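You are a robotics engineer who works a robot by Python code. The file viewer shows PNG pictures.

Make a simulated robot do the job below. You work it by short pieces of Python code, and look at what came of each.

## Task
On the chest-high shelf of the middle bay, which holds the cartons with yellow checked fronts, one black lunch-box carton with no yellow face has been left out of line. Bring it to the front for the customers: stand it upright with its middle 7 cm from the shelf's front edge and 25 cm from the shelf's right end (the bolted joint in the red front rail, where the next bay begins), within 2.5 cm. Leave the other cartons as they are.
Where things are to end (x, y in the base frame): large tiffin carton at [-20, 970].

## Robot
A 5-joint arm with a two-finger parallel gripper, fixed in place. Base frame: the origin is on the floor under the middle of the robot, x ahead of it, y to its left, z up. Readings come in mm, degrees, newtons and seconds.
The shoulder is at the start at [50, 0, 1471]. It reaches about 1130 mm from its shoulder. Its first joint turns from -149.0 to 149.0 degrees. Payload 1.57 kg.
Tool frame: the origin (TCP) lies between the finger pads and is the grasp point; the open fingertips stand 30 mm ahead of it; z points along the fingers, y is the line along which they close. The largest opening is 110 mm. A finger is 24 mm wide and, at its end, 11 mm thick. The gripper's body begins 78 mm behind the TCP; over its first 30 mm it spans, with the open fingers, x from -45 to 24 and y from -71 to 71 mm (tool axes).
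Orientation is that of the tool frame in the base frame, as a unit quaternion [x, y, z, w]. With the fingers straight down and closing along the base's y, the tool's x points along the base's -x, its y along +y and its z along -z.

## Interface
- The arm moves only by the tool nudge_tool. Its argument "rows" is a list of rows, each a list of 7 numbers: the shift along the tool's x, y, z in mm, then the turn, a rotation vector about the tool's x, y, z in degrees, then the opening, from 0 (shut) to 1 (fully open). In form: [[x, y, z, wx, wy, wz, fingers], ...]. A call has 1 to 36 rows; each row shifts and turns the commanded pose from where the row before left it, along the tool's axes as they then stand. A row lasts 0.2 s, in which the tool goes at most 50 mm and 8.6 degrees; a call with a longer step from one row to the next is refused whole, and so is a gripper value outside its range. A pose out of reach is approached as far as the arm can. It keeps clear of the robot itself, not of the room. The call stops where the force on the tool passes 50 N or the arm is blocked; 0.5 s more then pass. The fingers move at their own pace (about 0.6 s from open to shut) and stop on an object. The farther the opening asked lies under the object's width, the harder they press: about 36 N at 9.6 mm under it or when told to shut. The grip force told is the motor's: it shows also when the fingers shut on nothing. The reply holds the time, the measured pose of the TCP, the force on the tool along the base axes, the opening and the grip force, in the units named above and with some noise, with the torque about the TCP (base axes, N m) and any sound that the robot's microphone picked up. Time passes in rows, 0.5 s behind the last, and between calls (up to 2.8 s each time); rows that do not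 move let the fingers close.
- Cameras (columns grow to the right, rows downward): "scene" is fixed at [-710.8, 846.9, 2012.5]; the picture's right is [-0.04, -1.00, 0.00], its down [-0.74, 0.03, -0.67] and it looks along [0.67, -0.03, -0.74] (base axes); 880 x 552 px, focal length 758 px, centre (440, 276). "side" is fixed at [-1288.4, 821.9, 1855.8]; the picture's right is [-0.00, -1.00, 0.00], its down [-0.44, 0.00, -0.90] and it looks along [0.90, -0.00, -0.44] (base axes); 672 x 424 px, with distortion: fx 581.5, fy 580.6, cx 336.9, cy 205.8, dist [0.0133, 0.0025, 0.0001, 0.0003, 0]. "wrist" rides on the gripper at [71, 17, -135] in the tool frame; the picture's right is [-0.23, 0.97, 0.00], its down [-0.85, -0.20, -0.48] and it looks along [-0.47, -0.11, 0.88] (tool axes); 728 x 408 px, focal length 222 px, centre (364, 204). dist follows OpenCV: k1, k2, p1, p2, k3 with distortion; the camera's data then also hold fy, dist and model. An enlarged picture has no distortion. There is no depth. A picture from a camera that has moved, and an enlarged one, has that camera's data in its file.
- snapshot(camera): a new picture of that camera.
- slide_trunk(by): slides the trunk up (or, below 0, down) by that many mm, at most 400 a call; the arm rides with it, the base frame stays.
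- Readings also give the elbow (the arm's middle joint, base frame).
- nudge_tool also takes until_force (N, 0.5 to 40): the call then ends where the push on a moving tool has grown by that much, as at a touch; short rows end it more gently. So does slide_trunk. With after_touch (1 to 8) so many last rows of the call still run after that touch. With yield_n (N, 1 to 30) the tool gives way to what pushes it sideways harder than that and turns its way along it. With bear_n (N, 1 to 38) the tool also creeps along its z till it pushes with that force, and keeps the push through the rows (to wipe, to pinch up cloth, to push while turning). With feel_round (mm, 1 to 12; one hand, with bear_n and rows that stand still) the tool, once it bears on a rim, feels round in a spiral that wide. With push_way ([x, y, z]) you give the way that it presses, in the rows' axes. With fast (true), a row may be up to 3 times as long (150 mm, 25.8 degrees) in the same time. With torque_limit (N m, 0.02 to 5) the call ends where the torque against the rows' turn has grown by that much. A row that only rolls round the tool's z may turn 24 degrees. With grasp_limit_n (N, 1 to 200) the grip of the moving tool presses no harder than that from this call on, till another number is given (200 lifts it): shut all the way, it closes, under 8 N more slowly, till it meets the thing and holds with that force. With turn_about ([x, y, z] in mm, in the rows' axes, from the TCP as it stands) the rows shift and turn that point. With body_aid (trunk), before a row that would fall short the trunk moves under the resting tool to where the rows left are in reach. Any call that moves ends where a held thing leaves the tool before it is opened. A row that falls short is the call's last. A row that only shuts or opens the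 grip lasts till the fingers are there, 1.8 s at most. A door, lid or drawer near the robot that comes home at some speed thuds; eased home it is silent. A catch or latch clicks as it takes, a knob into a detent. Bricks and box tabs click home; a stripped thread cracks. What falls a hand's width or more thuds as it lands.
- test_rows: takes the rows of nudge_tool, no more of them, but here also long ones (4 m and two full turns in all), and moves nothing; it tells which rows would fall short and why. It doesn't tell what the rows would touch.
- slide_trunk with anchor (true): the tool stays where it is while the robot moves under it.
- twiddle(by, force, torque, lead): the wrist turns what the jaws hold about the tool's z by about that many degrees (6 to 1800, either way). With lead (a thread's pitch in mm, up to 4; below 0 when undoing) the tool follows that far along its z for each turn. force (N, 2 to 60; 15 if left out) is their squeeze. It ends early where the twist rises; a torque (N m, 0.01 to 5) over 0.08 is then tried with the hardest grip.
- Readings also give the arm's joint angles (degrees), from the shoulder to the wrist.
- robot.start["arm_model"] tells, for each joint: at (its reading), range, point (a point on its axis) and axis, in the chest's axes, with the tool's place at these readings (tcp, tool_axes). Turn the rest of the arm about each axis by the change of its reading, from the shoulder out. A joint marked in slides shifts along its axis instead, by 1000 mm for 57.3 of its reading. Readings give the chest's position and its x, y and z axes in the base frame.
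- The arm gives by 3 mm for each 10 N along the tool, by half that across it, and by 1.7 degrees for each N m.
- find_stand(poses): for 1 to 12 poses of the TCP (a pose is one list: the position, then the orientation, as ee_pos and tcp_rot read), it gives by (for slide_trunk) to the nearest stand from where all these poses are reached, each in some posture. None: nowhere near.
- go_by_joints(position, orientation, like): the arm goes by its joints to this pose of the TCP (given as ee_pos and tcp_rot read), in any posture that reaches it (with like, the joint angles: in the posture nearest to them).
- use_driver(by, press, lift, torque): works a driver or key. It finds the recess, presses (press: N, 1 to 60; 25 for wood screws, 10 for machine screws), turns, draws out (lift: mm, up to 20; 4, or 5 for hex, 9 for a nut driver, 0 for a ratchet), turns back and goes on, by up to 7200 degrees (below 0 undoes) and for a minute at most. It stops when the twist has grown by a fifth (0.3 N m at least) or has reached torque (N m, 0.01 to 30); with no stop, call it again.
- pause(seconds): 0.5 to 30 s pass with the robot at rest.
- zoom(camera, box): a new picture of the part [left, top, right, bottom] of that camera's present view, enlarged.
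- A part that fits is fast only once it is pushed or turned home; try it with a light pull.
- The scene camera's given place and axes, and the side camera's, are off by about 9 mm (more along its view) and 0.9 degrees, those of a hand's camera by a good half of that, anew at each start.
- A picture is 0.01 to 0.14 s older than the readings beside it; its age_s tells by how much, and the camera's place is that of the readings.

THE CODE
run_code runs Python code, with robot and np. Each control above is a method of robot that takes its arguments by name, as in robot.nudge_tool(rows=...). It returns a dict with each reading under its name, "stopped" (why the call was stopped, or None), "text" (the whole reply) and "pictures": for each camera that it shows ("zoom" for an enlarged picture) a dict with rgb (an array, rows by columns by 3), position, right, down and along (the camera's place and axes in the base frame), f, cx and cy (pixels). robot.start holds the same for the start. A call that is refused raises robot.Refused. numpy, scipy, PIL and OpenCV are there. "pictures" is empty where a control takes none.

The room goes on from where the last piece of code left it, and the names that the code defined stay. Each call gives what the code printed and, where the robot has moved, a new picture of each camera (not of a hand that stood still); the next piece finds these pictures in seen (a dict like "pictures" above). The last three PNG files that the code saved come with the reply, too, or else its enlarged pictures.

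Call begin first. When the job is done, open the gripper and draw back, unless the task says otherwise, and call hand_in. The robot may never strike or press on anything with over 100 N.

Request:
begin()

```text
The code runs in /workdir/runs/start0.
time: 0.0
ee_pos: [79.8, 622.5, 1233.3]
tcp_rot: [0.0, 1.0, -0.001, 0.0]
contact_force: [0.5, -0.2, 0.0]
ft_torque: [-0.02, 0.05, 0.0]
gripper_width: 109.9
grip_force: 0.1
joint angles: [-87.2, 0.0, 0.0, 5.9, 0.0, -90.0, 87.2]
elbow: [75.0, 521.1, 1467.3]
trunk travel left (down, up): [-966.0, 4.0]
chest position: [0.6, -0.5, 1471.4]
chest axes: [[1.0, 0.0, 0.0001], [0.0, 1.0, -0.0001], [-0.0001, 0.0001, 1.0]]
at 0 s; pictures: scene, wrist, side
```

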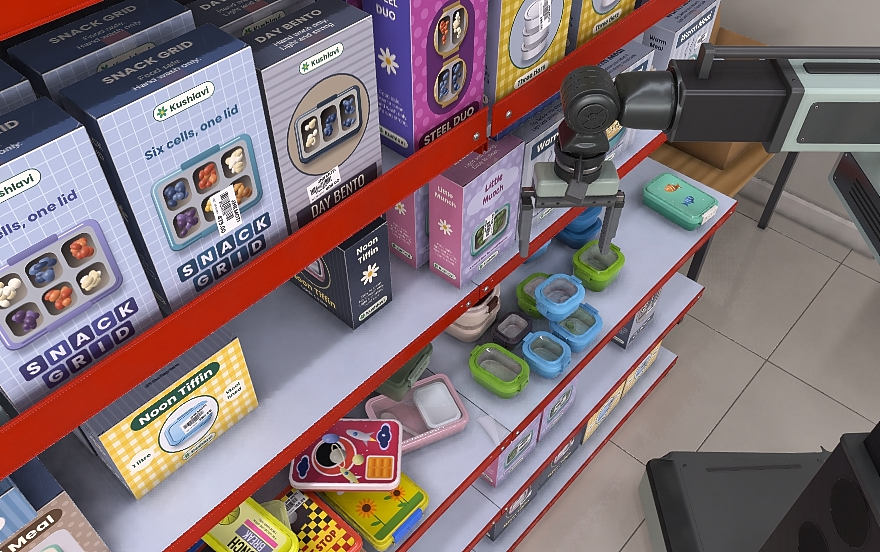

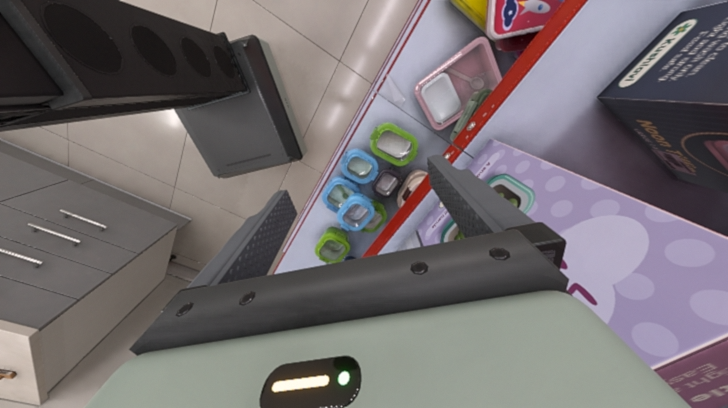

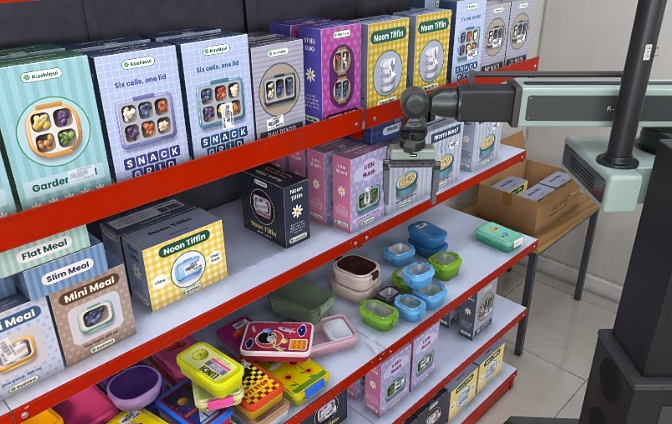

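```python
import json
print({k:v for k,v in robot.start.items() if k not in ('pictures',)})
for k,p in robot.start['pictures'].items():
    print(k,{a:(b if a!='rgb' else b.shape) for a,b in p.items()})
z=robot.zoom(camera='side',box=[180,130,400,290])
z2=robot.zoom(camera='scene',box=[260,170,520,360])
```

```text
{'stopped': None, 'text': 'time: 0.0\nee_pos: [79.8, 622.5, 1233.3]\ntcp_rot: [0.0, 1.0, -0.001, 0.0]\ncontact_force: [0.5, -0.2, 0.0]\nft_torque: [-0.02, 0.05, 0.0]\ngripper_width: 109.9\ngrip_force: 0.1\njoint angles: [-87.2, 0.0, 0.0, 5.9, 0.0, -90.0, 87.2]\nelbow: [75.0, 521.1, 1467.3]\ntrunk travel left (down, up): [-966.0, 4.0]\nchest position: [0.6, -0.5, 1471.4]\nchest axes: [[1.0, 0.0, 0.0001], [0.0, 1.0, -0.0001], [-0.0001, 0.0001, 1.0]]', 'time': 0.0, 'ee_pos': [79.8, 622.5, 1233.3], 'tcp_rot': [0.0, 1.0, -0.001, 0.0], 'contact_force': [0.5, -0.2, 0.0], 'ft_torque': [-0.02, 0.05, 0.0], 'gripper_width': 109.9, 'grip_force': 0.1, 'joint angles': [-87.2, 0.0, 0.0, 5.9, 0.0, -90.0, 87.2], 'elbow': [75.0, 521.1, 1467.3], 'trunk travel left (down, up)': [-966.0, 4.0], 'chest position': [0.6, -0.5, 1471.4], 'chest axes': [[1.0, 0.0, 0.0001], [0.0, 1.0, -0.0001], [-0.0001, 0.0001, 1.0]], 'arm_model': {'at': [-87.22, 0.01, 0.0, 5.94, -0.01, -90.0, 87.22], 'range': [[-147.0, 147.0], [0.0, 0.0], [0.0, 0.0], [0.0, 22.0], [-164.0, 164.0], [-115.0, 115.0], [-172.0, 172.0]], 'point': [[50.1, -0.1, -109.9], [50.1, -0.1, 0.1], [69.6, 399.4, 0.2], [75.6, 523.0, 0.2], [75.6, 523.0, 0.2], [80.4, 622.9, 0.2], [80.4, 622.9, -64.8]], 'axis': [[-0.0001, 0.0001, -1.0], [0.0, 0.0, 0.0], [0.0, 0.0, 0.0], [0.0486, 0.9988, 0.0001], [0.0486, 0.9988, 0.0001], [0.9988, -0.0486, 0.0], [0.0, 0.0001, -1.0]], 'slides': [False, False, False, True, False, False, False], 'tcp': [80.4, 622.9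, -237.8], 'tool_axes': [[-1.0, 0.0, 0.0], [0.0, 1.0, 0.0001], [0.0, 0.0001, -1.0]]}}
scene {'position': array([-710.8,  846.9, 2012.5]), 'right': array([-0.0445, -0.999 ,  0.    ]), 'down': array([-0.7405,  0.033 , -0.6712]), 'along': array([ 0.6706, -0.0299, -0.7412]), 'f': 758.3, 'cx': 440.0, 'cy': 276.0, 'age_s': 0.061, 'rgb': (552, 880, 3)}
wrist {'position': array([   8.6,  640.5, 1368.8]), 'right': array([ 0.2268,  0.9739, -0.0015]), 'down': array([ 0.8555, -0.1985,  0.4783]), 'along': array([ 0.4656, -0.1097, -0.8782]), 'f': 221.6, 'cx': 364.0, 'cy': 204.0, 'age_s': 0.025, 'rgb': (408, 728, 3)}
side {'position': array([-1288.4,   821.9,  1855.8]), 'right': array([-0.001, -1.   ,  0.   ]), 'down': array([-4.375e-01,  4.000e-04, -8.992e-01]), 'along': array([ 0.8992, -0.0009, -0.4375]), 'f': 581.5, 'cx': 336.9, 'cy': 205.8, 'fy': 580.6, 'dist': array([0.0133, 0.0025, 0.0001, 0.0003, 0.    ]), 'model': 'radial', 'age_s': 0.108, 'rgb': (424, 672, 3)}
at 0 s; pictures: 002_zoom.png, 003_zoom.png
```

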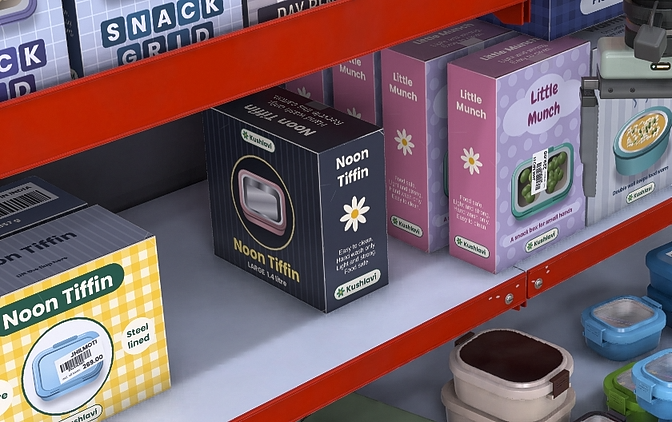

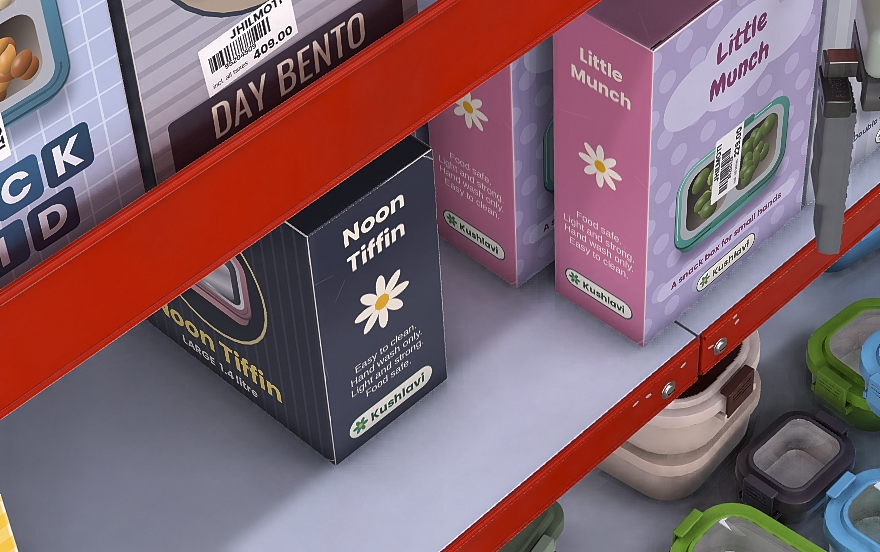

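```python
import cv2
from scipy.spatial.transform import Rotation as R
np.set_printoptions(precision=1,suppress=True)
def ray(p,u,v):
    x=(u-p['cx'])/p['f']; y=(v-p['cy'])/p.get('fy',p['f'])
    if 'dist' in p and p['dist'] is not None:
        K=np.array([[p['f'],0,p['cx']],[0,p.get('fy',p['f']),p['cy']],[0,0,1]])
        x,y=cv2.undistortPoints(np.array([[[u,v]]],float),K,np.array(p['dist']))[0,0]
    d=np.array(p['along'])+x*np.array(p['right'])+y*np.array(p['down'])
    return np.array(p['position'],float),d/np.linalg.norm(d)
def tri(*obs):
    A=np.zeros((3,3));b=np.zeros(3);rs=[]
    for p,u,v in obs:
        o,d=ray(p,u,v);M=np.eye(3)-np.outer(d,d);A+=M;b+=M@o;rs.append((o,M))
    X=np.linalg.solve(A,b)
    return X,[round(float(np.linalg.norm(M@(X-o))),1) for o,M in rs]
def onz(p,u,v,z):
    o,d=ray(p,u,v);return o+d*(z-o[2])/d[2]
def proj(p,X):
    v=np.array(X,float)-p['position'];w=v@p['along']
    return np.array([p['cx']+p['f']*(v@p['right'])/w,p['cy']+p.get('fy',p['f'])*(v@p['down'])/w])
SZ=z['pictures']['zoom'];CZ=z2['pictures']['zoom'];W0=robot.start['pictures']['wrist'];S0=robot.start['pictures']['side'];C0=robot.start['pictures']['scene']
for n,a,b in [('joint',(527,270),(698,334)),('nb',(327,313),(335,463)),('rb',(389,284),(447,379)),('nt',(319,153),(306,236)),('rt',(383,129),(432,150)),('pink',(496,274),(643,346))]:
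    print(n,tri((SZ,*a),(CZ,*b)))
print('rb w',tri((SZ,389,284),(CZ,447,379),(W0,598,97)))
print('pink w',tri((SZ,496,274),(CZ,643,346),(W0,494,139)))
zw=robot.zoom(camera='wrist',box=[400,0,728,204])
```

```text
joint (array([  85.3,  750.6, 1108.2]), [1.0, 1.0])
nb (array([   9.5,  947.9, 1101.7]), [1.8, 1.8])
rb (array([  61.8,  889.2, 1105. ]), [2.0, 2.0])
nt (array([   9.6,  948. , 1272.7]), [2.7, 2.7])
rt (array([  63.7,  890.1, 1273.8]), [3.6, 3.6])
pink (array([  78.7,  781.7, 1107.2]), [1.6, 1.6])
rb w (array([  78.1,  890.3, 1093.4]), [2.8, 5.4, 3.0])
pink w (array([  99.6,  780.8, 1092.2]), [3.5, 6.1, 3.1])
at 0 s; pictures: 004_zoom.png
```

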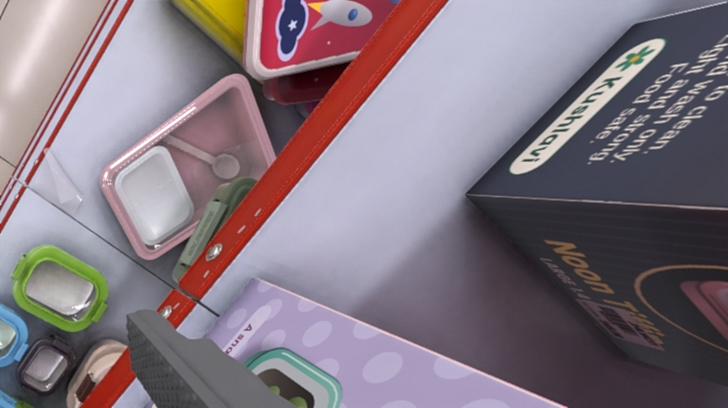

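```python
WZ=zw['pictures']['zoom']
for zz in (1090,1100):
    print('z',zz)
    print('wrist rail',[onz(WZ,*q,zz) for q in [(449,0),(199,301),(100,408)]])
    print('wrist carton',[onz(WZ,*q,zz) for q in [(466,195),(636,24),(630,360)]], 'pink',onz(WZ,255,278,zz))
    print('scene rail',[onz(C0,*q,zz) for q in [(466,285),(170,548),(667,131)]],[onz(CZ,*q,zz) for q in [(698,334),(440,552),(880,180)]])
    print('side carton',[onz(SZ,*q,zz) for q in [(327,313),(389,284),(215,254),(527,270),(225,421),(170,387)]])
    print('scene carton',[onz(CZ,*q,zz) for q in [(335,463),(447,379),(150,319)]])
    print('yellow',[onz(C0,*q,zz) for q in [(258,403),(137,499)]],[onz(S0,*q,zz) for q in [(228,274),(152,313)]])
a=robot.zoom(camera='side',box=[60,100,420,330])
b=robot.zoom(camera='scene',box=[400,80,600,205])
c=robot.zoom(camera='side',box=[300,70,440,160])
```

```text
z 1090
wrist rail [array([ -10.9,  864.3, 1090. ]), array([ 109.8,  745.8, 1090. ]), array([ 172.6,  675.4, 1090. ])]
wrist carton [array([  82.2,  894.2, 1090. ]), array([  19.3,  954.8, 1090. ]), array([ 216.6, 1028.2, 1090. ])] pink [ 103.   779.7 1090. ]
scene rail [array([ 102.3,  768.4, 1090. ]), array([-315.5, 1164.1, 1090. ]), array([ 491.7,  342.2, 1090. ])] [array([ 101.4,  747.6, 1090. ]), array([ -41.7,  891.7, 1090. ]), array([ 218.9,  629.5, 1090. ])]
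side carton [array([  29.7,  951.7, 1090. ]), array([  88.7,  892.6, 1090. ]), array([ 154.5, 1080.5, 1090. ]), array([ 118.5,  749.8, 1090. ]), array([-159. , 1027.1, 1090. ]), array([-104.3, 1084.7, 1090. ])]
scene carton [array([  18.8,  947.4, 1090. ]), array([  74.7,  887.9, 1090. ]), array([ 126.4, 1054.6, 1090. ])]
yellow [array([-108.6, 1079.7, 1090. ]), array([-248.2, 1219.4, 1090. ])] [array([ -92.5, 1084.7, 1090. ]), array([-248.8, 1223.9, 1090. ])]
z 1100
wrist rail [array([ -10.2,  856.3, 1100. ]), array([ 106.2,  742. , 1100. ]), array([ 166.7,  674.2, 1100. ])]
wrist carton [array([  79.6,  885.1, 1100. ]), array([  18.9,  943.6, 1100. ]), array([ 209.1, 1014.3, 1100. ])] pink [  99.6  774.7 1100. ]
scene rail [array([  93.4,  769.2, 1100. ]), array([-319.7, 1160.7, 1100. ]), array([ 478.7,  347.7, 1100. ])] [array([  92.6,  748.7, 1100. ]), array([ -48.9,  891.3, 1100. ]), array([ 208.8,  631.9, 1100. ])]
side carton [array([  12.5,  950. , 1100. ]), array([  70.7,  891.7, 1100. ]), array([ 135.6, 1077.1, 1100. ]), array([ 100.2,  750.8, 1100. ]), array([-173.8, 1024.4, 1100. ]), array([-119.7, 1081.3, 1100. ])]
scene carton [array([  10.9,  946.3, 1100. ]), array([  66.2,  887.4, 1100. ]), array([ 117.3, 1052.4, 1100. ])]
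yellow [array([-115.1, 1077.2, 1100. ]), array([-253.3, 1215.4, 1100. ])] [array([-108.2, 1081.2, 1100. ]), array([-262.4, 1218.6, 1100. ])]
at 0 s; pictures: 005_zoom.png, 006_zoom.png, 007_zoom.png
```

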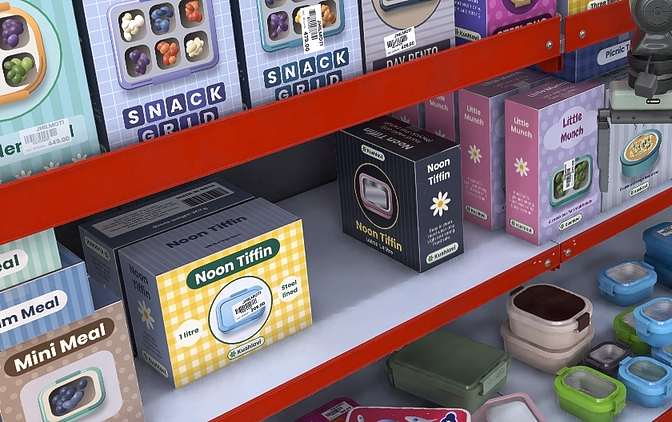

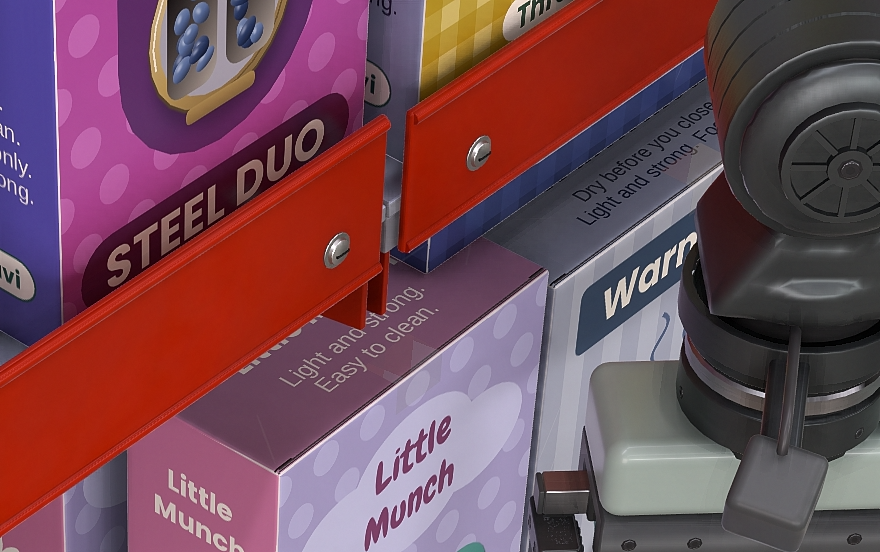

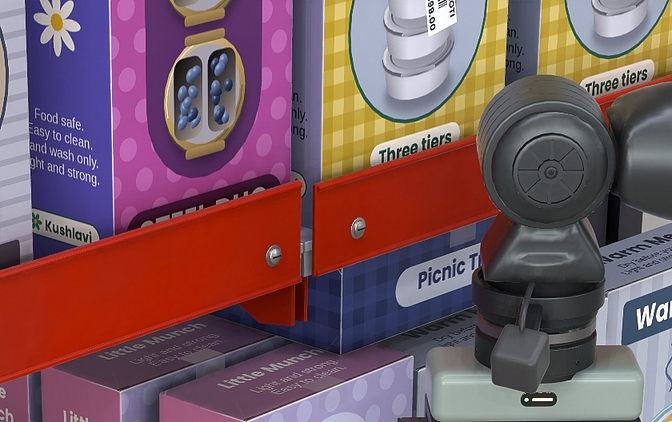

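```python
J=np.array([105,745,0.]);U=np.array([-1,1,0])/2**.5;N=np.array([1,1,0])/2**.5;Z=np.array([0,0,1.])
def sd(X):
    X=np.array(X,float);return np.array([(X-J)@U,(X-J)@N,X[2]])
def xyz(s,d,z): return J+s*U+d*N+z*Z
A=a['pictures']['zoom'];B=b['pictures']['zoom'];C=c['pictures']['zoom']
for n,p,q in [('up top',(387,115),(300,181)),('up bot',(383,267),(300,283)),('bolt',(338,250),(275,256)),('bolt2',(480,153),(359,228)),('bracket',(385,316),(306,321))]:
    X,e=tri((B,*p),(C,*q));print(n,X,sd(X),e)
X,e=tri((B,278,472),(SZ,497,78));print('pink top',sd(X),e)
X,e=tri((C0,238,337),(A,302,219));print('yellow top r',sd(X),e)
X,e=tri((C0,258,403),(A,312,324));print('yellow bot r',sd(X),e)
X,e=tri((C0,137,499),(A,175,389));print('yellow bot l',sd(X),e)
for n,p,q in [('joint',(527,270),(698,334)),('nb',(327,313),(335,463)),('rb',(389,284),(447,379)),('nt',(319,153),(306,236)),('rt',(383,129),(432,150)),('pink',(496,274),(643,346))]:
    print(n,sd(tri((SZ,*p),(CZ,*q))[0]))
print(sd([-20,970,0]), sd([79.8,622.5,1233]))
def quat(az,pitch,camup=True):
    a_=np.radians(az);p_=np.radians(pitch)
    zt=np.array([np.cos(a_)*np.cos(p_),np.sin(a_)*np.cos(p_),-np.sin(p_)])
    xt=np.array([np.cos(a_)*np.sin(p_),np.sin(a_)*np.sin(p_),np.cos(p_)])
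    if not camup: xt=-xt
    return R.from_matrix(np.c_[xt,np.cross(zt,xt),zt]).as_quat()
for pit in (0,15,30):
  for s,d in [(165,-80),(165,120),(250,30)]:
    print(pit,s,d,robot.find_stand(poses=[list(xyz(s,d,1200))+list(quat(45,pit))])['text'])
```

```text
up top [  78.   755.5 1453.1] [  26.5  -11.6 1453.1] [3.7, 3.7]
up bot [  80.9  754.1 1397.2] [  23.5  -10.6 1397.2] [4.0, 4.0]
bolt [  63.5  768.8 1417.4] [  46.1  -12.5 1417.4] [3.2, 3.2]
bolt2 [ 105.5  723.2 1419.3] [ -15.8  -15.1 1419.3] [3.1, 3.1]
bracket [  87.5  751.  1373.7] [  16.6   -8.2 1373.7] [3.1, 3.1]
pink top [  44.8    7.7 1320.4] [2.4, 2.4]
yellow top r [ 390.5   82.1 1249.6] [3.0, 3.0]
yellow bot r [ 390.8   83.7 1095.6] [2.1, 2.1]
yellow bot l [ 586.9   85.1 1093.3] [2.0, 2.0]
joint [  17.9  -10.  1108.2]
nb [ 211.    76.  1101.7]
rb [ 132.5   71.5 1105. ]
nt [ 211.    76.1 1272.7]
rt [ 131.9   73.4 1273.8]
pink [  44.6    7.4 1107.2]
[247.5  70.7   0. ] [ -68.8 -104.4 1233. ]
0 165 -80 by: None
0 165 120 by: None
0 250 30 by: None
15 165 -80 by: None
15 165 120 by: None
15 250 30 by: None
30 165 -80 by: None
30 165 120 by: None
30 250 30 by: None
at 0 s; pictures: scene, wrist, side
```

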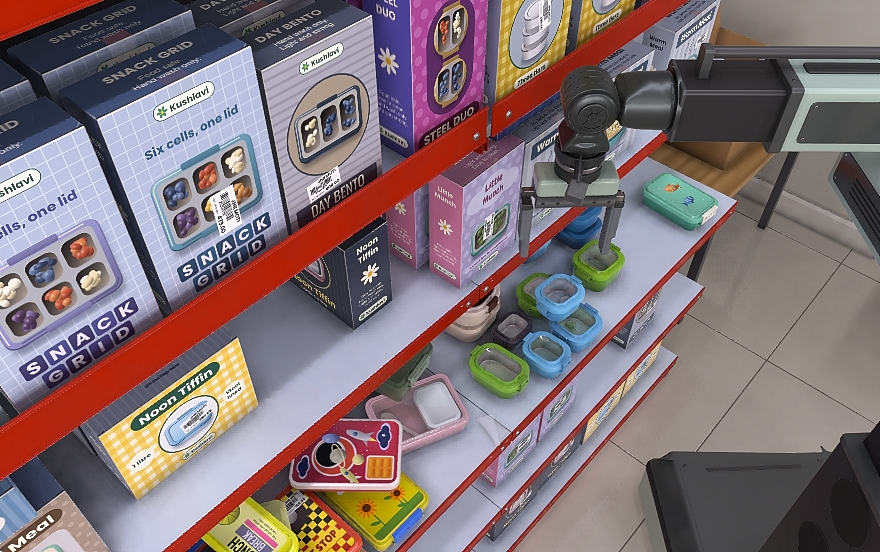

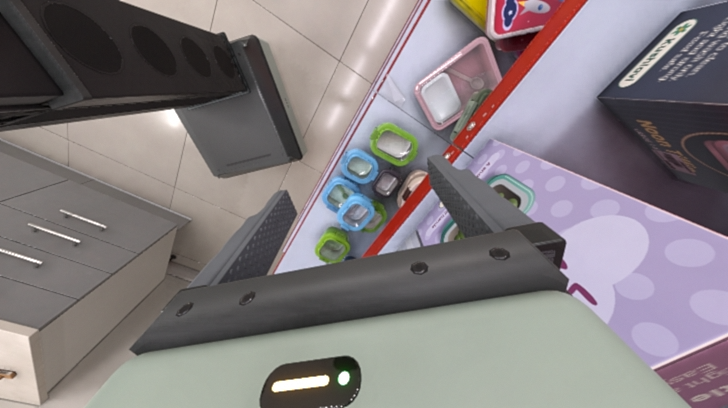

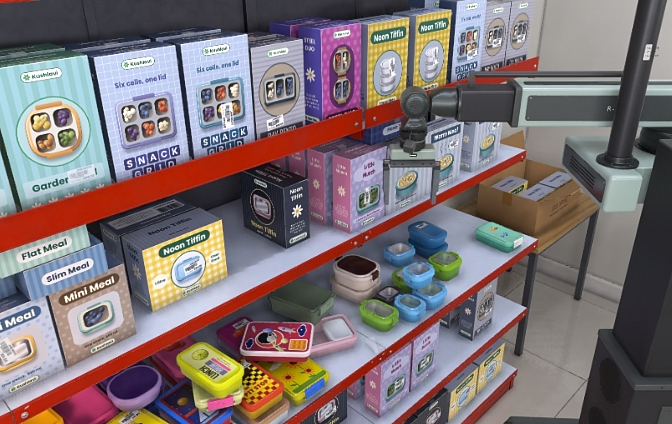

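```python
from scipy.optimize import least_squares
AM=robot.start['arm_model'];CH0=np.array(robot.start['chest position'])
def fk(q,chz):
    Rm=np.eye(3);t=np.zeros(3);pts=[]
    for i in range(7):
        ax=np.array(AM['axis'][i]);p=np.array(AM['point'][i]);dq=q[i]-AM['at'][i]
        pts.append(Rm@p+t+[CH0[0],CH0[1],chz])
        if np.linalg.norm(ax)<.5: continue
        ax=ax/np.linalg.norm(ax)
        if AM['slides'][i]:
            t=t+Rm@ax*dq*1000/57.3
        else:
            r=R.from_rotvec(ax*np.radians(dq)).as_matrix()
            t=t+Rm@(p-r@p);Rm=Rm@r
    return Rm@np.array(AM['tcp'])+t+[CH0[0],CH0[1],chz],Rm@np.array(AM['tool_axes']).T,pts
def ik(pos,qt,q0=None,ch0=1300):
    Rt=R.from_quat(qt).as_matrix();out=[]
    seeds=[q0] if q0 is not None else [[-95,0,0,10,a,b,c] for a in(-90,0,90) for b in(-50,50) for c in(-90,90)]
    for s in seeds:
        def f(v):
            p,r,_=fk([v[0],0,0,v[1],v[2],v[3],v[4]],v[5]);return np.r_[p-pos,200*R.from_matrix(r@Rt.T).as_rotvec()]
        r=least_squares(f,[s[0],s[3],s[4],s[5],s[6],ch0]);v=r.x.copy()
        if q0 is None: v[2:5]=(v[2:5]+180)%360-180
        if r.cost<1 and not any(np.allclose(v,o,atol=.5) for o in out): out.append(v)
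    return out
print(fk(robot.start['joint angles'],1471.4)[:2])
for s,d in [(165,-80),(165,120),(250,30)]:
    for cu in (True,False):
        print(s,d,cu,ik(xyz(s,d,1200),quat(45,15,cu)), robot.find_stand(poses=[[float(x) for x in list(xyz(s,d,1200))+list(quat(45,15,cu))]]))
print(robot.find_stand(poses=[robot.start['ee_pos']+robot.start['tcp_rot']]))
print(robot.find_stand(poses=[[79.8,622.5,1100]+robot.start['tcp_rot']]))
```

```text
(array([  81.1,  621.7, 1233.6]), array([[-1.,  0., -0.],
       [-0.,  1.,  0.],
       [ 0.,  0., -1.]]))
165 -80 True [array([-113.6,   10.4,  -74. ,  -69.4,  -95.8, 1261.4]), array([-113.6,   10.4,  106. ,   69.4,   84.2, 1261.3])] {'stopped': None, 'text': 'by: None', 'by': None, 'pictures': {}}
165 -80 False [array([-113.6,   10.4,  -74. ,  -69.4,   84.2, 1261.4]), array([-113.6,   10.4,  106. ,   69.4,  -95.8, 1261.3])] {'stopped': None, 'text': 'by: None', 'by': None, 'pictures': {}}
165 120 True [array([-100.1,   15.9,  -71.9,  -56.5, -100.2, 1261.4]), array([-100.1,   15.9,  108.1,   56.5,   79.8, 1261.3])] {'stopped': None, 'text': 'by: None', 'by': None, 'pictures': {}}
165 120 False [array([-100.1,   15.9,  -71.9,  -56.5,   79.8, 1261.4]), array([-100.1,   15.9,  108.1,   56.5, -100.2, 1261.3])] {'stopped': None, 'text': 'by: None', 'by': None, 'pictures': {}}
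250 30 True [array([-108.7,   17.4,  -73.4,  -64.6,  -97.3, 1261.4]), array([-108.7,   17.4,  106.6,   64.6,   82.7, 1261.3])] {'stopped': None, 'text': 'by: None', 'by': None, 'pictures': {}}
250 30 False [array([-108.7,   17.4,  -73.4,  -64.6,   82.7, 1261.4]), array([-108.7,   17.4,  106.6,   64.6,  -97.3, 1261.3])] {'stopped': None, 'text': 'by: None', 'by': None, 'pictures': {}}
{'stopped': None, 'text': 'by: 0.0', 'by': 0.0, 'pictures': {}}
{'stopped': None, 'text': 'by: None', 'by': None, 'pictures': {}}
at 0 s; pictures: scene, wrist, side
```

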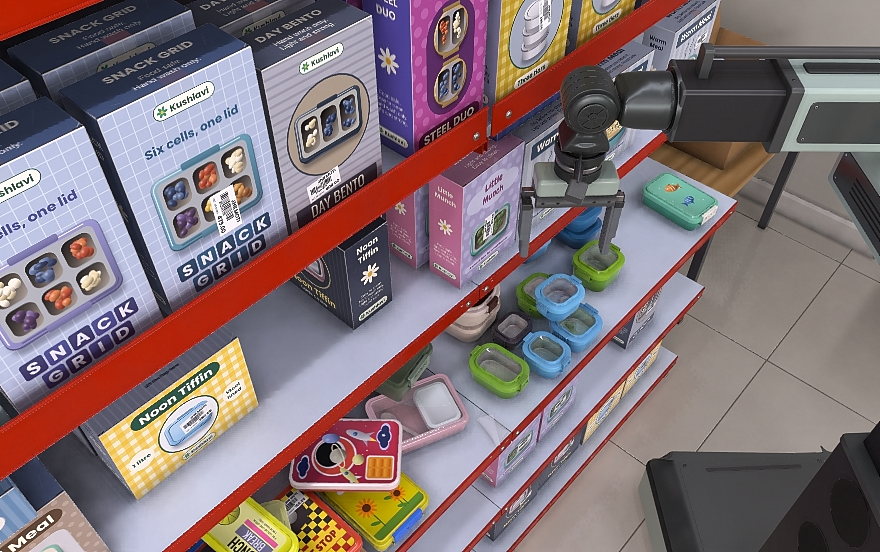

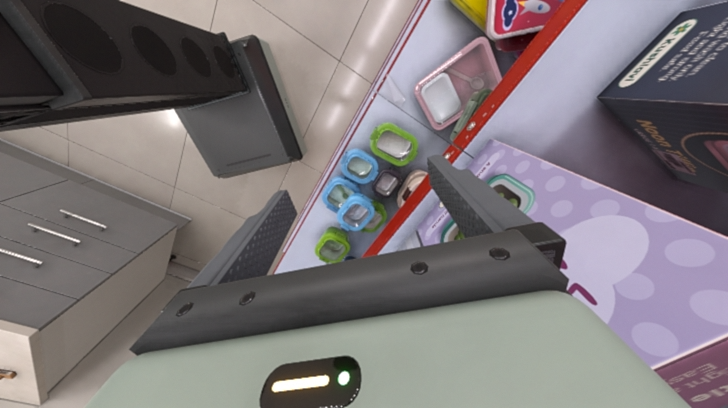

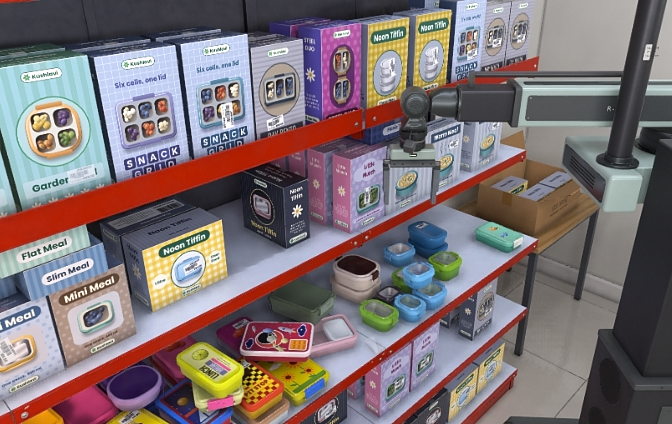

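```python
last=robot.start
def upd(r):
    global last
    if 'ee_pos' in r: last=r
    return r
def cur(): return np.array(last['ee_pos']),R.from_quat(last['tcp_rot']).as_matrix()
def poses2rows(ps,g,start=None):
    p,r=start if start is not None else cur();rows=[]
    for p2,r2 in ps:
        rows.append([float(x) for x in list(r.T@(p2-p))+list(np.degrees(R.from_matrix(r.T@r2).as_rotvec()))+[g]]);p,r=p2,r2
    return rows
def jpath(q1,n,q0=None):
    q0=np.array(q0 if q0 is not None else last['joint angles']);q1=np.array(q1,float);ch=last['chest position'][2]
    return [fk(q0+(q1-q0)*k/n,ch)[:2] for k in range(0,n+1)]
def show(r=None):
    r=r or last;p,m=np.array(r['ee_pos']),R.from_quat(r['tcp_rot']).as_matrix()
    print('stop',r['stopped'],'| sd',sd(p),'az %.1f pitch %.1f roll %.1f'%(np.degrees(np.arctan2(m[1,2],m[0,2])),-np.degrees(np.arcsin(m[2,2])),np.degrees(np.arcsin(m[2,1]))),'| F',r['contact_force'],'T',r['ft_torque'],'w',r['gripper_width'],'gf',r['grip_force'],'q',r['joint angles'],'ch',r['chest position'][2],[ (k,r[k]) for k in r if 'sound' in k or 'hear' in k])
ps=jpath([-118,0,0,6.5,0,-90,0],18)
rows=poses2rows(ps[1:],1,ps[0]);print(robot.test_rows(rows=rows)['text'])
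show(upd(robot.nudge_tool(rows=rows)))
ps=jpath([-118,0,0,7.5,-74,-73,-95],30)
print([sd(p) for p,_ in ps[::5]])
rows=poses2rows(ps[1:],1,ps[0]);print(robot.test_rows(rows=rows)['text'])
```

```text
every row is in reach
stop None | sd [ 116.6 -381.1 1232.3] az 32.5 pitch 89.7 roll -0.3 | F [-0.8, -0.3, -0.6] T [0.02, -0.03, 0.01] w 109.9 gf 0.1 q [-118.0, 0.0, 0.0, 6.4, -0.2, -90.0, 0.0] ch 1471.4 []
[array([ 115.1, -380.1, 1233.6]), array([ 114.6, -327.3, 1239.5]), array([ 114.9, -277.1, 1256.6]), array([ 116.6, -232. , 1283.8]), array([ 120.5, -194. , 1319.7]), array([ 126.9, -164.8, 1362.2]), array([ 136.2, -145.6, 1408.8])]
every row is in reach
at 4 s; pictures: scene, wrist, side
```

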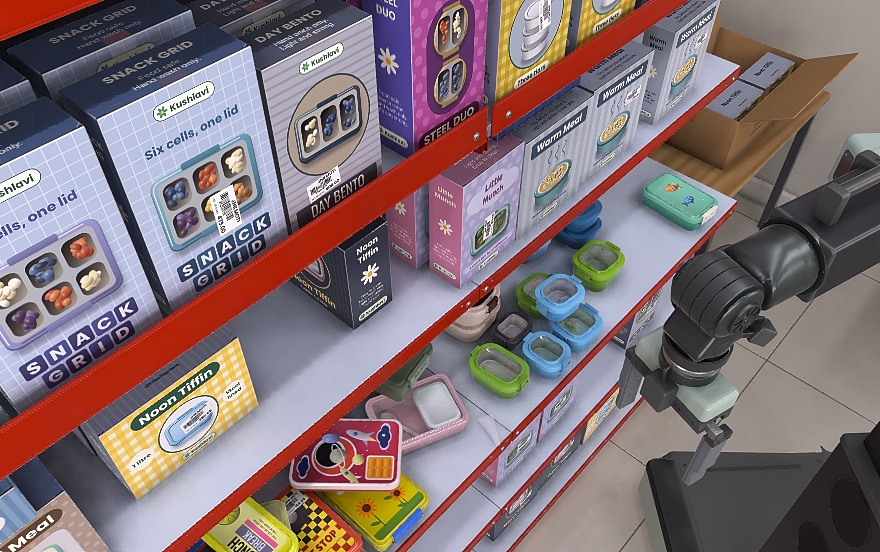

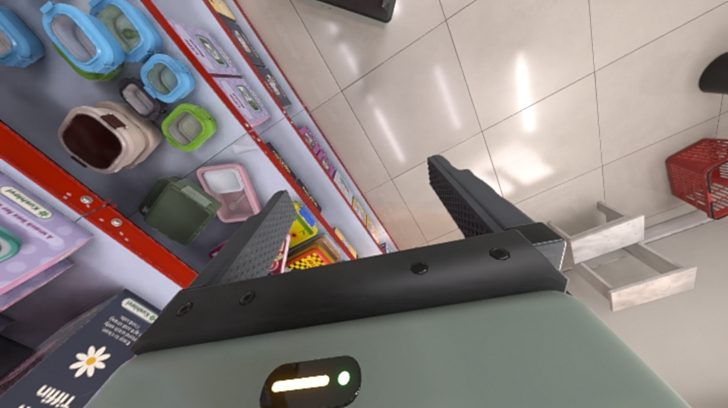

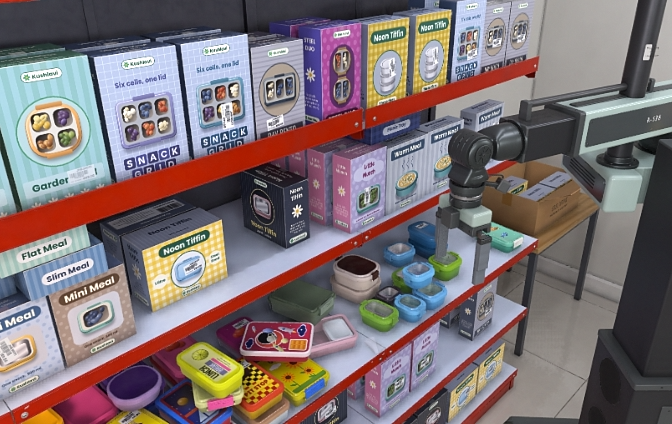

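```python
show(upd(robot.nudge_tool(rows=rows)))
show(upd(robot.slide_trunk(by=-190)))
```

```text
stop None | sd [ 139.4 -144.5 1407.7] az 45.7 pitch 15.5 roll 0.2 | F [0.4, 1.0, -0.6] T [-0.02, 0.0, 0.02] w 109.9 gf 0.1 q [-117.9, 0.0, 0.0, 7.6, -73.7, -72.9, -95.1] ch 1471.3 []
stop None | sd [ 140.8 -145.2 1218.3] az 45.7 pitch 15.7 roll 0.1 | F [-0.6, -0.2, -0.6] T [0.02, 0.0, -0.04] w 109.9 gf 0.0 q [-117.9, 0.0, 0.0, 7.6, -73.5, -72.8, -95.1] ch 1282.7 []
at 13 s; pictures: scene, wrist, side
```

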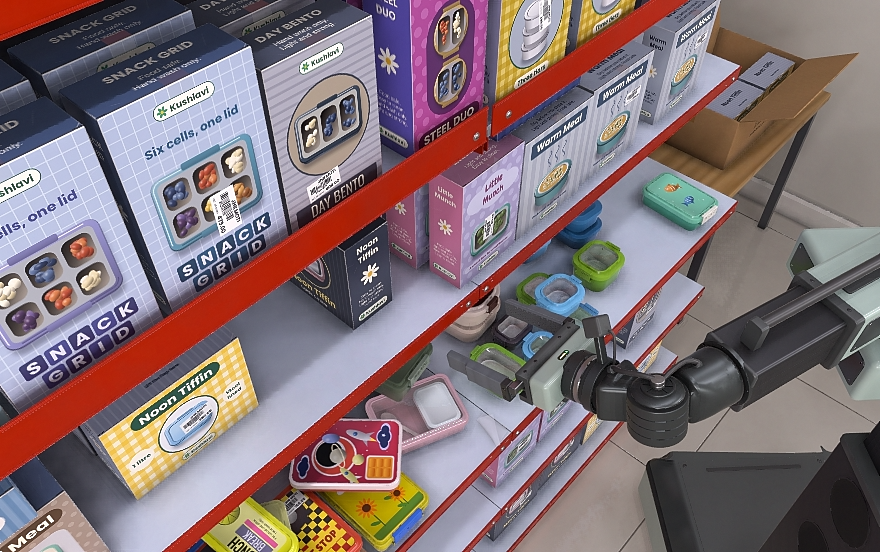

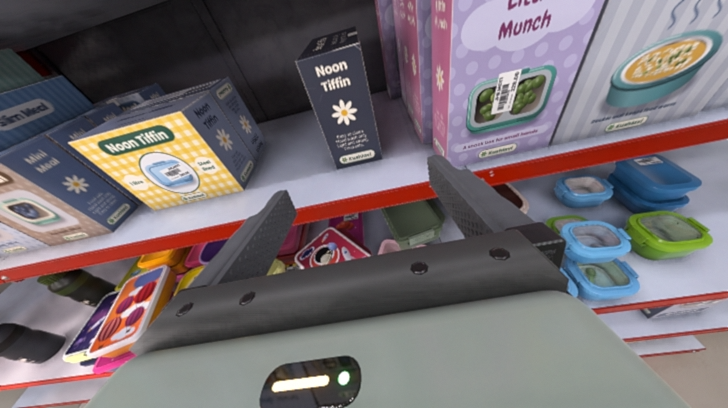

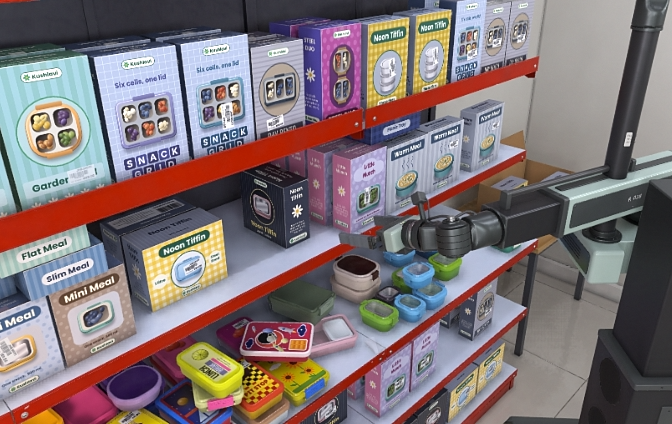

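```python
W1=seen['wrist'];WZ1=robot.zoom(camera='wrist',box=[220,10,540,215])['pictures']['zoom']
from scipy.spatial.transform import Slerp
def lin(pos,qt=None,step=20,ang=4,start=None):
    p,r=start if start is not None else cur();r2=R.from_quat(qt).as_matrix() if qt is not None else r
    rv=R.from_matrix(r.T@r2).as_rotvec();n=int(max(1,np.ceil(np.linalg.norm(pos-p)/step),np.ceil(np.degrees(np.linalg.norm(rv))/ang)))
    return [(p+(pos-p)*k/n,r@R.from_rotvec(rv*k/n).as_matrix()) for k in range(1,n+1)]
def go(s,d,z,az=45,pit=15,g=1,step=20,ang=4,**kw):
    rows=poses2rows(lin(xyz(s,d,z),quat(az,pit),step,ang),g)
    t=robot.test_rows(rows=rows)['text']
    if 'every row' not in t: print('NOT RUN',t);return None
    r=upd(robot.nudge_tool(rows=rows,**kw));show(r);return r
r=go(168,0,1220)
W2=robot.snapshot(camera='wrist')['pictures']['wrist']
WZ2=robot.zoom(camera='wrist',box=[200,0,620,236])['pictures']['zoom']
```

```text
stop None | sd [ 165.8    1.8 1219.5] az 45.0 pitch 15.3 roll 0.3 | F [-0.3, 0.8, 0.5] T [0.01, 0.0, -0.01] w 109.9 gf 0.1 q [-107.7, 0.0, 0.0, 12.4, -73.0, -63.8, -98.0] ch 1282.7 []
at 15 s; pictures: scene, wrist, side, 034_zoom.png, 038_zoom.png
```

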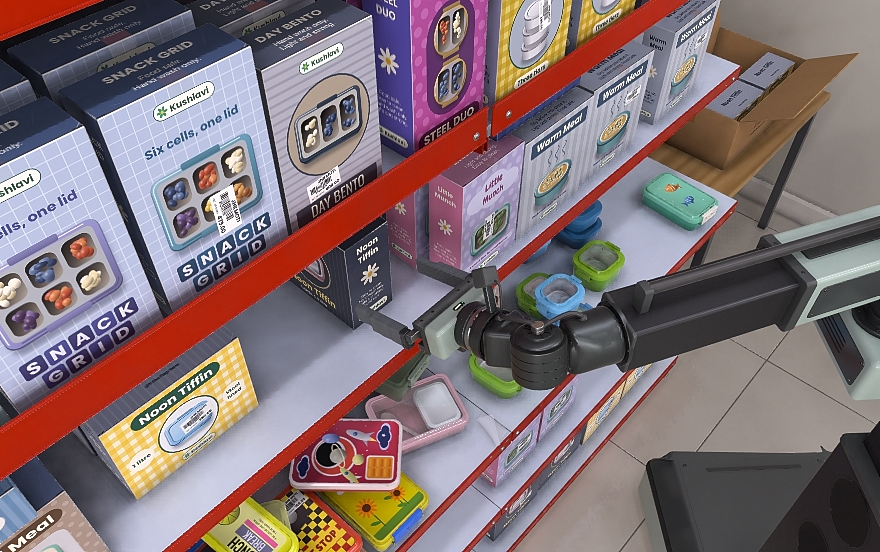

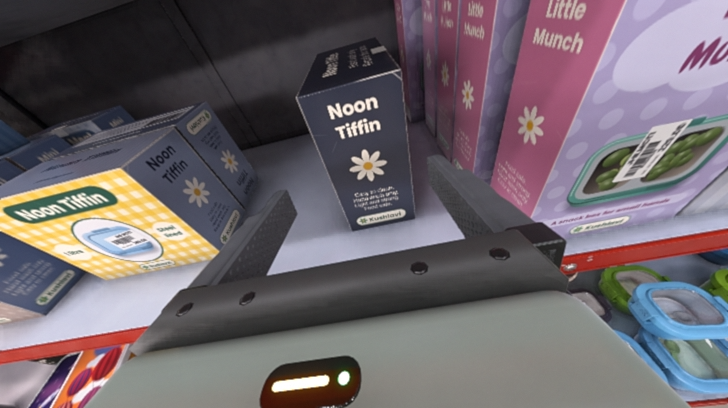

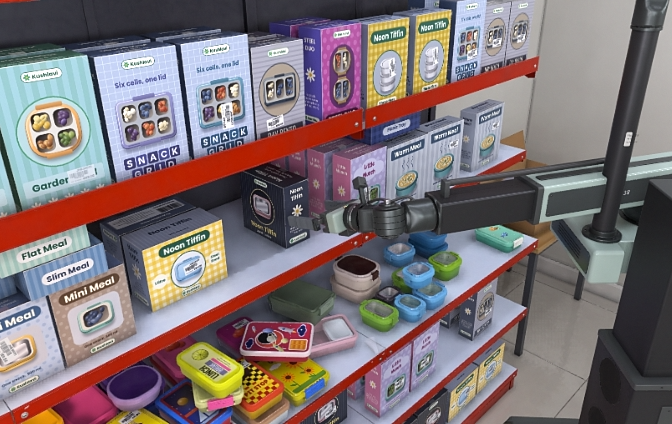

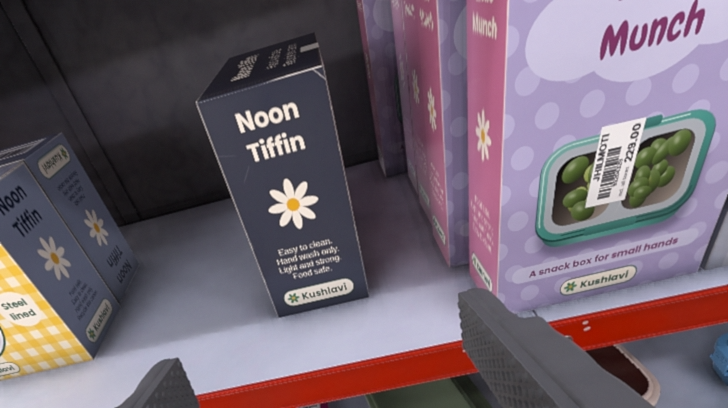

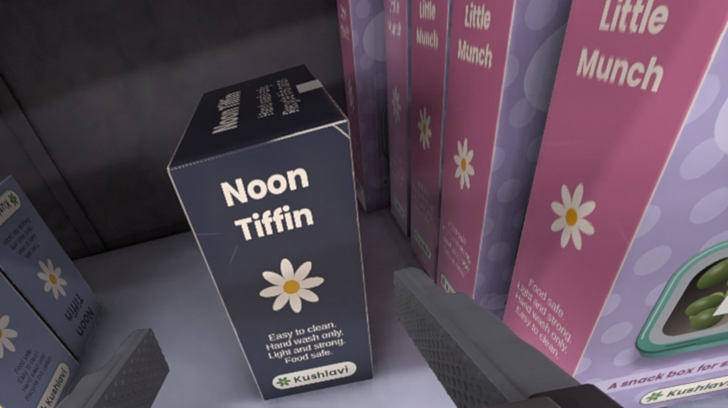

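```python
def tag(p,name,rd=None):
    p=dict(p);p['cam']=name;return p
cams=dict(SZ=tag(SZ,'side'),A=tag(A,'side'),C=tag(C,'side'),CZ=tag(CZ,'scene'),C0=tag(C0,'scene'),B=tag(B,'scene'),WZ=tag(WZ,'wrist'),WZ1=tag(WZ1,'wrist'),WZ2=tag(WZ2,'wrist'),W1=tag(W1,'wrist'),W2=tag(W2,'wrist'))
def frame(p): return np.c_[p['right'],p['down'],p['along']]
for k,base in [('WZ',W0),('WZ1',W1),('WZ2',W2),('W1',W1),('W2',W2)]: cams[k]['F']=frame(base)
for k in cams:
    if cams[k]['cam']!='wrist': cams[k]['F']=np.eye(3)
def corr(p,e):
    F=p['F'];r=R.from_rotvec(F@np.radians(e[3:])).as_matrix();q=dict(p)
    q['position']=np.array(p['position'])+F@e[:3]
    for k in('right','down','along'): q[k]=r@np.array(p[k])
    return q
def box(v,i,j,k):
    # v: s,d,az,w,l,h,z0 ; i: +1 left, j:+1 back, k:0/1
    a_=np.radians(v[2]);ax=np.array([np.cos(a_),np.sin(a_),0]);lf=np.array([-np.sin(a_),np.cos(a_),0])
    return xyz(v[0],v[1],v[6]+k*v[5])+i*lf*v[3]/2+j*ax*v[4]/2
bobs={(1,-1,0):dict(WZ1=(278,317),WZ2=(264,399),WZ=(636,24),SZ=(327,313),CZ=(335,463)),
(-1,-1,0):dict(WZ1=(368,296),WZ2=(373,378),WZ=(466,195),SZ=(389,284),CZ=(447,379)),
(1,-1,1):dict(WZ1=(197,101),WZ2=(168,167),SZ=(319,153),CZ=(306,236)),
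(-1,-1,1):dict(WZ1=(323,65),WZ2=(347,119),SZ=(383,129),CZ=(432,150)),
(1,1,1):dict(WZ1=(230,56),WZ2=(204,93),SZ=(205,111)),
(-1,1,1):dict(WZ1=(314,33),WZ2=(305,64)),
(1,1,0):dict(SZ=(215,254))}
pobs=dict(joint=dict(WZ=(199,301),SZ=(527,270),CZ=(698,334)),pink=dict(WZ=(255,278),SZ=(496,274),CZ=(643,346)),ybr=dict(WZ1=(93,358),C0=(258,403),A=(312,324)),ybl=dict(C0=(137,499),A=(175,389),W1=(153,209),W2=(104,279)),
 ytr=dict(C0=(238,337),A=(302,219),W1=(181,111),W2=(118,168)),bolt=dict(WZ=(213,251),CZ=(668,389),SZ=(509,298)),ub=dict(B=(383,267),C=(300,283)))
pn=list(pobs)
def res(x):
    E=dict(side=x[0:6],scene=x[6:12],wrist=x[12:18]);cc={k:corr(p,E[p['cam']]) for k,p in cams.items()};out=[]
    out+=list(x[0:3]/7)+list(x[3:6]/.6)+list(x[6:9]/7)+list(x[9:12]/.6)+list(x[12:15]/3.5)+list(x[15:18]/.35)
    v=x[18:25]
    for ijk,o in bobs.items():
        for k,uv in o.items(): out+=list((proj(cc[k],box(v,*ijk))-uv)/2)
    for i,n in enumerate(pn):
        for k,uv in pobs[n].items(): out+=list((proj(cc[k],x[25+3*i:28+3*i])-uv)/2)
    return np.array(out)
x0=np.r_[np.zeros(18),[168,165,45,80,170,170,1097],np.concatenate([tri(*[(cams[k],*uv) for k,uv in pobs[n].items()])[0] for n in pn])]
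sol=least_squares(res,x0,loss='soft_l1');x=sol.x
np.set_printoptions(precision=2)
print(sol.cost,np.abs(sol.fun).max(),x[:18].reshape(3,6),x[18:25])
for i,n in enumerate(pn): print(n,sd(x[25+3*i:28+3*i]))
E=dict(side=x[0:6],scene=x[6:12],wrist=x[12:18]);cc={k:corr(p,E[p['cam']]) for k,p in cams.items()};BX=x[18:25].copy()
z0=BX[6]
print([sd(onz(cc['WZ'],*q,z0)) for q in [(449,0),(199,301)]],[sd(onz(cc['C0'],*q,z0)) for q in [(170,548),(667,131)]],[sd(onz(cc['WZ1'],*q,z0)) for q in [(200,395),(460,341),(727,287)]],sd(onz(cc['SZ'],225,421,z0)))
```

```text
10.693588939225247 3.3614871231064427 [[ 1.02 -5.56 -0.88  0.3  -0.32 -0.32]
 [-2.63 -1.02  5.23 -0.45 -0.51  0.24]
 [ 3.86 -0.5   0.3   0.28 -0.04  0.23]] [ 158.39  167.19   45.01   82.29  177.15  170.7  1105.97]
joint [  -0.04   -2.84 1107.72]
pink [  26.89   14.83 1106.99]
ybr [ 383.56   79.93 1105.18]
ybl [ 580.18   78.13 1106.71]
ytr [ 383.82   78.08 1258.12]
bolt [  27.39   -5.55 1086.3 ]
ub [   2.19   -1.34 1396.84]
[array([ 159.54,   -2.47, 1105.97]), array([   0.04,   -2.06, 1105.97])] [array([ 586.66,   -7.9 , 1105.97]), array([-571.17,   -6.02, 1105.97])] [array([ 259.68,   -5.56, 1105.97]), array([  58.42,   -4.82, 1105.97]), array([-121.06,   -5.62, 1105.97])] [ 384.32   -0.17 1105.97]
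at 15 s; pictures: none, as the robot has not moved
```

```python
CU=True
def go(s,d,z,az=45,pit=15,g=1,step=20,ang=4,run=True,**kw):
    rows=poses2rows(lin(xyz(s,d,z),quat(az,pit,CU),step,ang),g)
    t=robot.test_rows(rows=rows)['text']
    if 'every row' not in t or not run: print('NOT RUN',t);return None
    r=upd(robot.nudge_tool(rows=rows,**kw));show(r);return r
go(158,-110,1221)
rows=[[0,0,0,0,0,10,1]]*18
t=robot.test_rows(rows=rows)['text'];print(t)
if 'every row' in t:
    show(upd(robot.nudge_tool(rows=rows)));CU=False
    go(158,10,1221)
for az,s,d in [(45,158,129),(45,250,-5),(80,240,-5),(110,228,12),(110,130,-35)]:
    print(az,ik(xyz(s,d,1221),quat(az,15,False)))
```

```text
stop None | sd [ 158.67 -113.28 1221.8 ] az 45.1 pitch 14.4 roll -0.2 | F [-0.5, 1.4, 0.0] T [-0.04, -0.03, 0.01] w 109.9 gf 0.0 q [-116.0, 0.0, 0.0, 9.3, -74.6, -71.4, -94.9] ch 1279.9 []
every row is in reach
stop None | sd [ 158.53 -111.86 1221.5 ] az 44.9 pitch 14.4 roll 0.2 | F [0.1, -1.1, 0.3] T [0.01, 0.03, 0.02] w 109.9 gf 0.0 q [-115.9, 0.0, 0.0, 9.5, -74.7, -71.6, 85.3] ch 1279.9 []
stop None | sd [ 157.26   10.18 1219.3 ] az 44.9 pitch 14.8 roll -0.0 | F [-0.4, -0.5, 0.0] T [0.01, -0.03, 0.03] w 109.9 gf 0.2 q [-106.8, 0.0, 0.0, 12.2, -73.2, -63.0, 82.2] ch 1279.9 []
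45 [array([ -99.31,   15.84,  -71.75,  -55.7 ,   79.47, 1282.42]), array([ -99.31,   15.84,  108.25,   55.7 , -100.53, 1282.29])]
45 [array([-110.89,   16.58,  -73.64,  -66.76,   83.39, 1282.4 ]), array([-110.89,   16.58,  106.36,   66.76,  -96.61, 1282.28])]
80 [array([-103.06,   10.51,  -55.61,  -27.28,   58.69, 1282.42]), array([-103.06,   10.51,  124.38,   27.29, -121.31, 1282.3 ])]
110 [array([ -91.63,   10.28,   49.62,  -23.56,  -52.06, 1282.34]), array([ -91.64,   10.28, -130.39,   23.55,  127.95, 1282.41])]
110 [array([ -88.45,    4.41,   53.88,  -26.06,  -56.76, 1282.35]), array([ -88.46,    4.41, -126.13,   26.05,  123.26, 1282.43])]
at 23 s; pictures: scene, wrist, side
```

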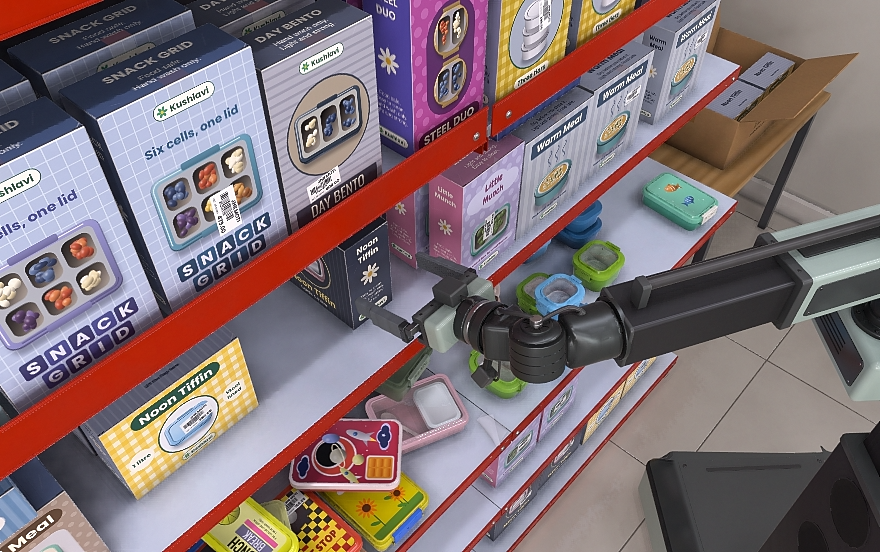

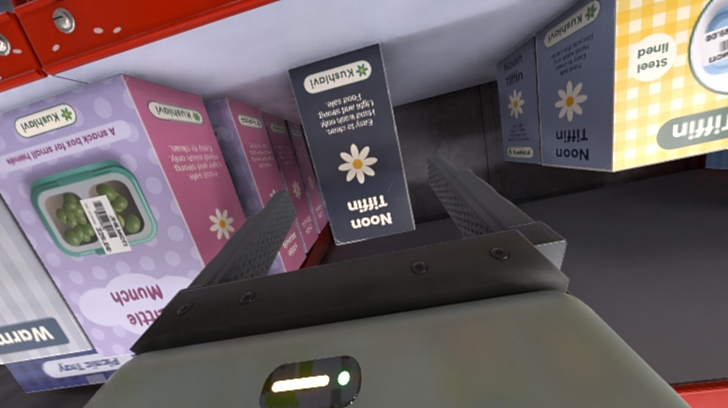

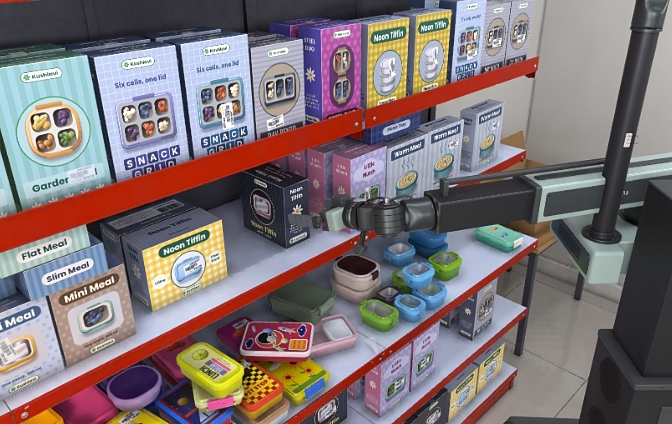

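```python
W3=seen['wrist'];print(sd(W3['position']))
cams['W3']=tag(W3,'wrist');cams['W3']['F']=frame(W3)
for ijk,uv in [((-1,-1,0),(289,69)),((1,-1,0),(380,43)),((-1,-1,1),(336,245)),((1,-1,1),(415,229))]: bobs[ijk]['W3']=uv
pobs['pink']['W3']=(122,73);pobs['joint']['W3']=(49,75);pobs['ytr']['W3']=(612,171);pobs['bolt']['W3']=(66,21)
sol=least_squares(res,x,loss='soft_l1');x=sol.x
print(sol.cost,np.abs(sol.fun).max(),x[:18].reshape(3,6),x[18:25])
for i,n in enumerate(pn): print(n,sd(x[25+3*i:28+3*i]))
E=dict(side=x[0:6],scene=x[6:12],wrist=x[12:18]);BX=x[18:25].copy()
a=robot.zoom(camera='side',box=[280,165,440,266])
b=robot.zoom(camera='scene',box=[340,230,620,406])
c=robot.zoom(camera='wrist',box=[0,0,240,135])
```

```text
[ 174.87 -138.66 1185.6 ]
12.337798184583965 3.399303360035752 [[ 0.39 -4.78 -1.29  0.34 -0.25 -0.31]
 [-2.03  0.01  4.05 -0.4  -0.5   0.23]
 [ 4.77  0.02  4.35  0.28  0.04  0.26]] [ 157.66  170.72   44.95   82.64  177.76  171.22 1101.89]
joint [  -1.59    0.29 1102.58]
pink [  25.69   18.   1102.48]
ybr [ 383.45   83.6  1100.96]
ybl [ 580.72   81.83 1102.53]
ytr [ 383.46   82.17 1254.12]
bolt [  26.54   -2.27 1082.38]
ub [   0.98    1.52 1393.54]
at 23 s; pictures: 047_zoom.png, 048_zoom.png, 049_zoom.png
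```

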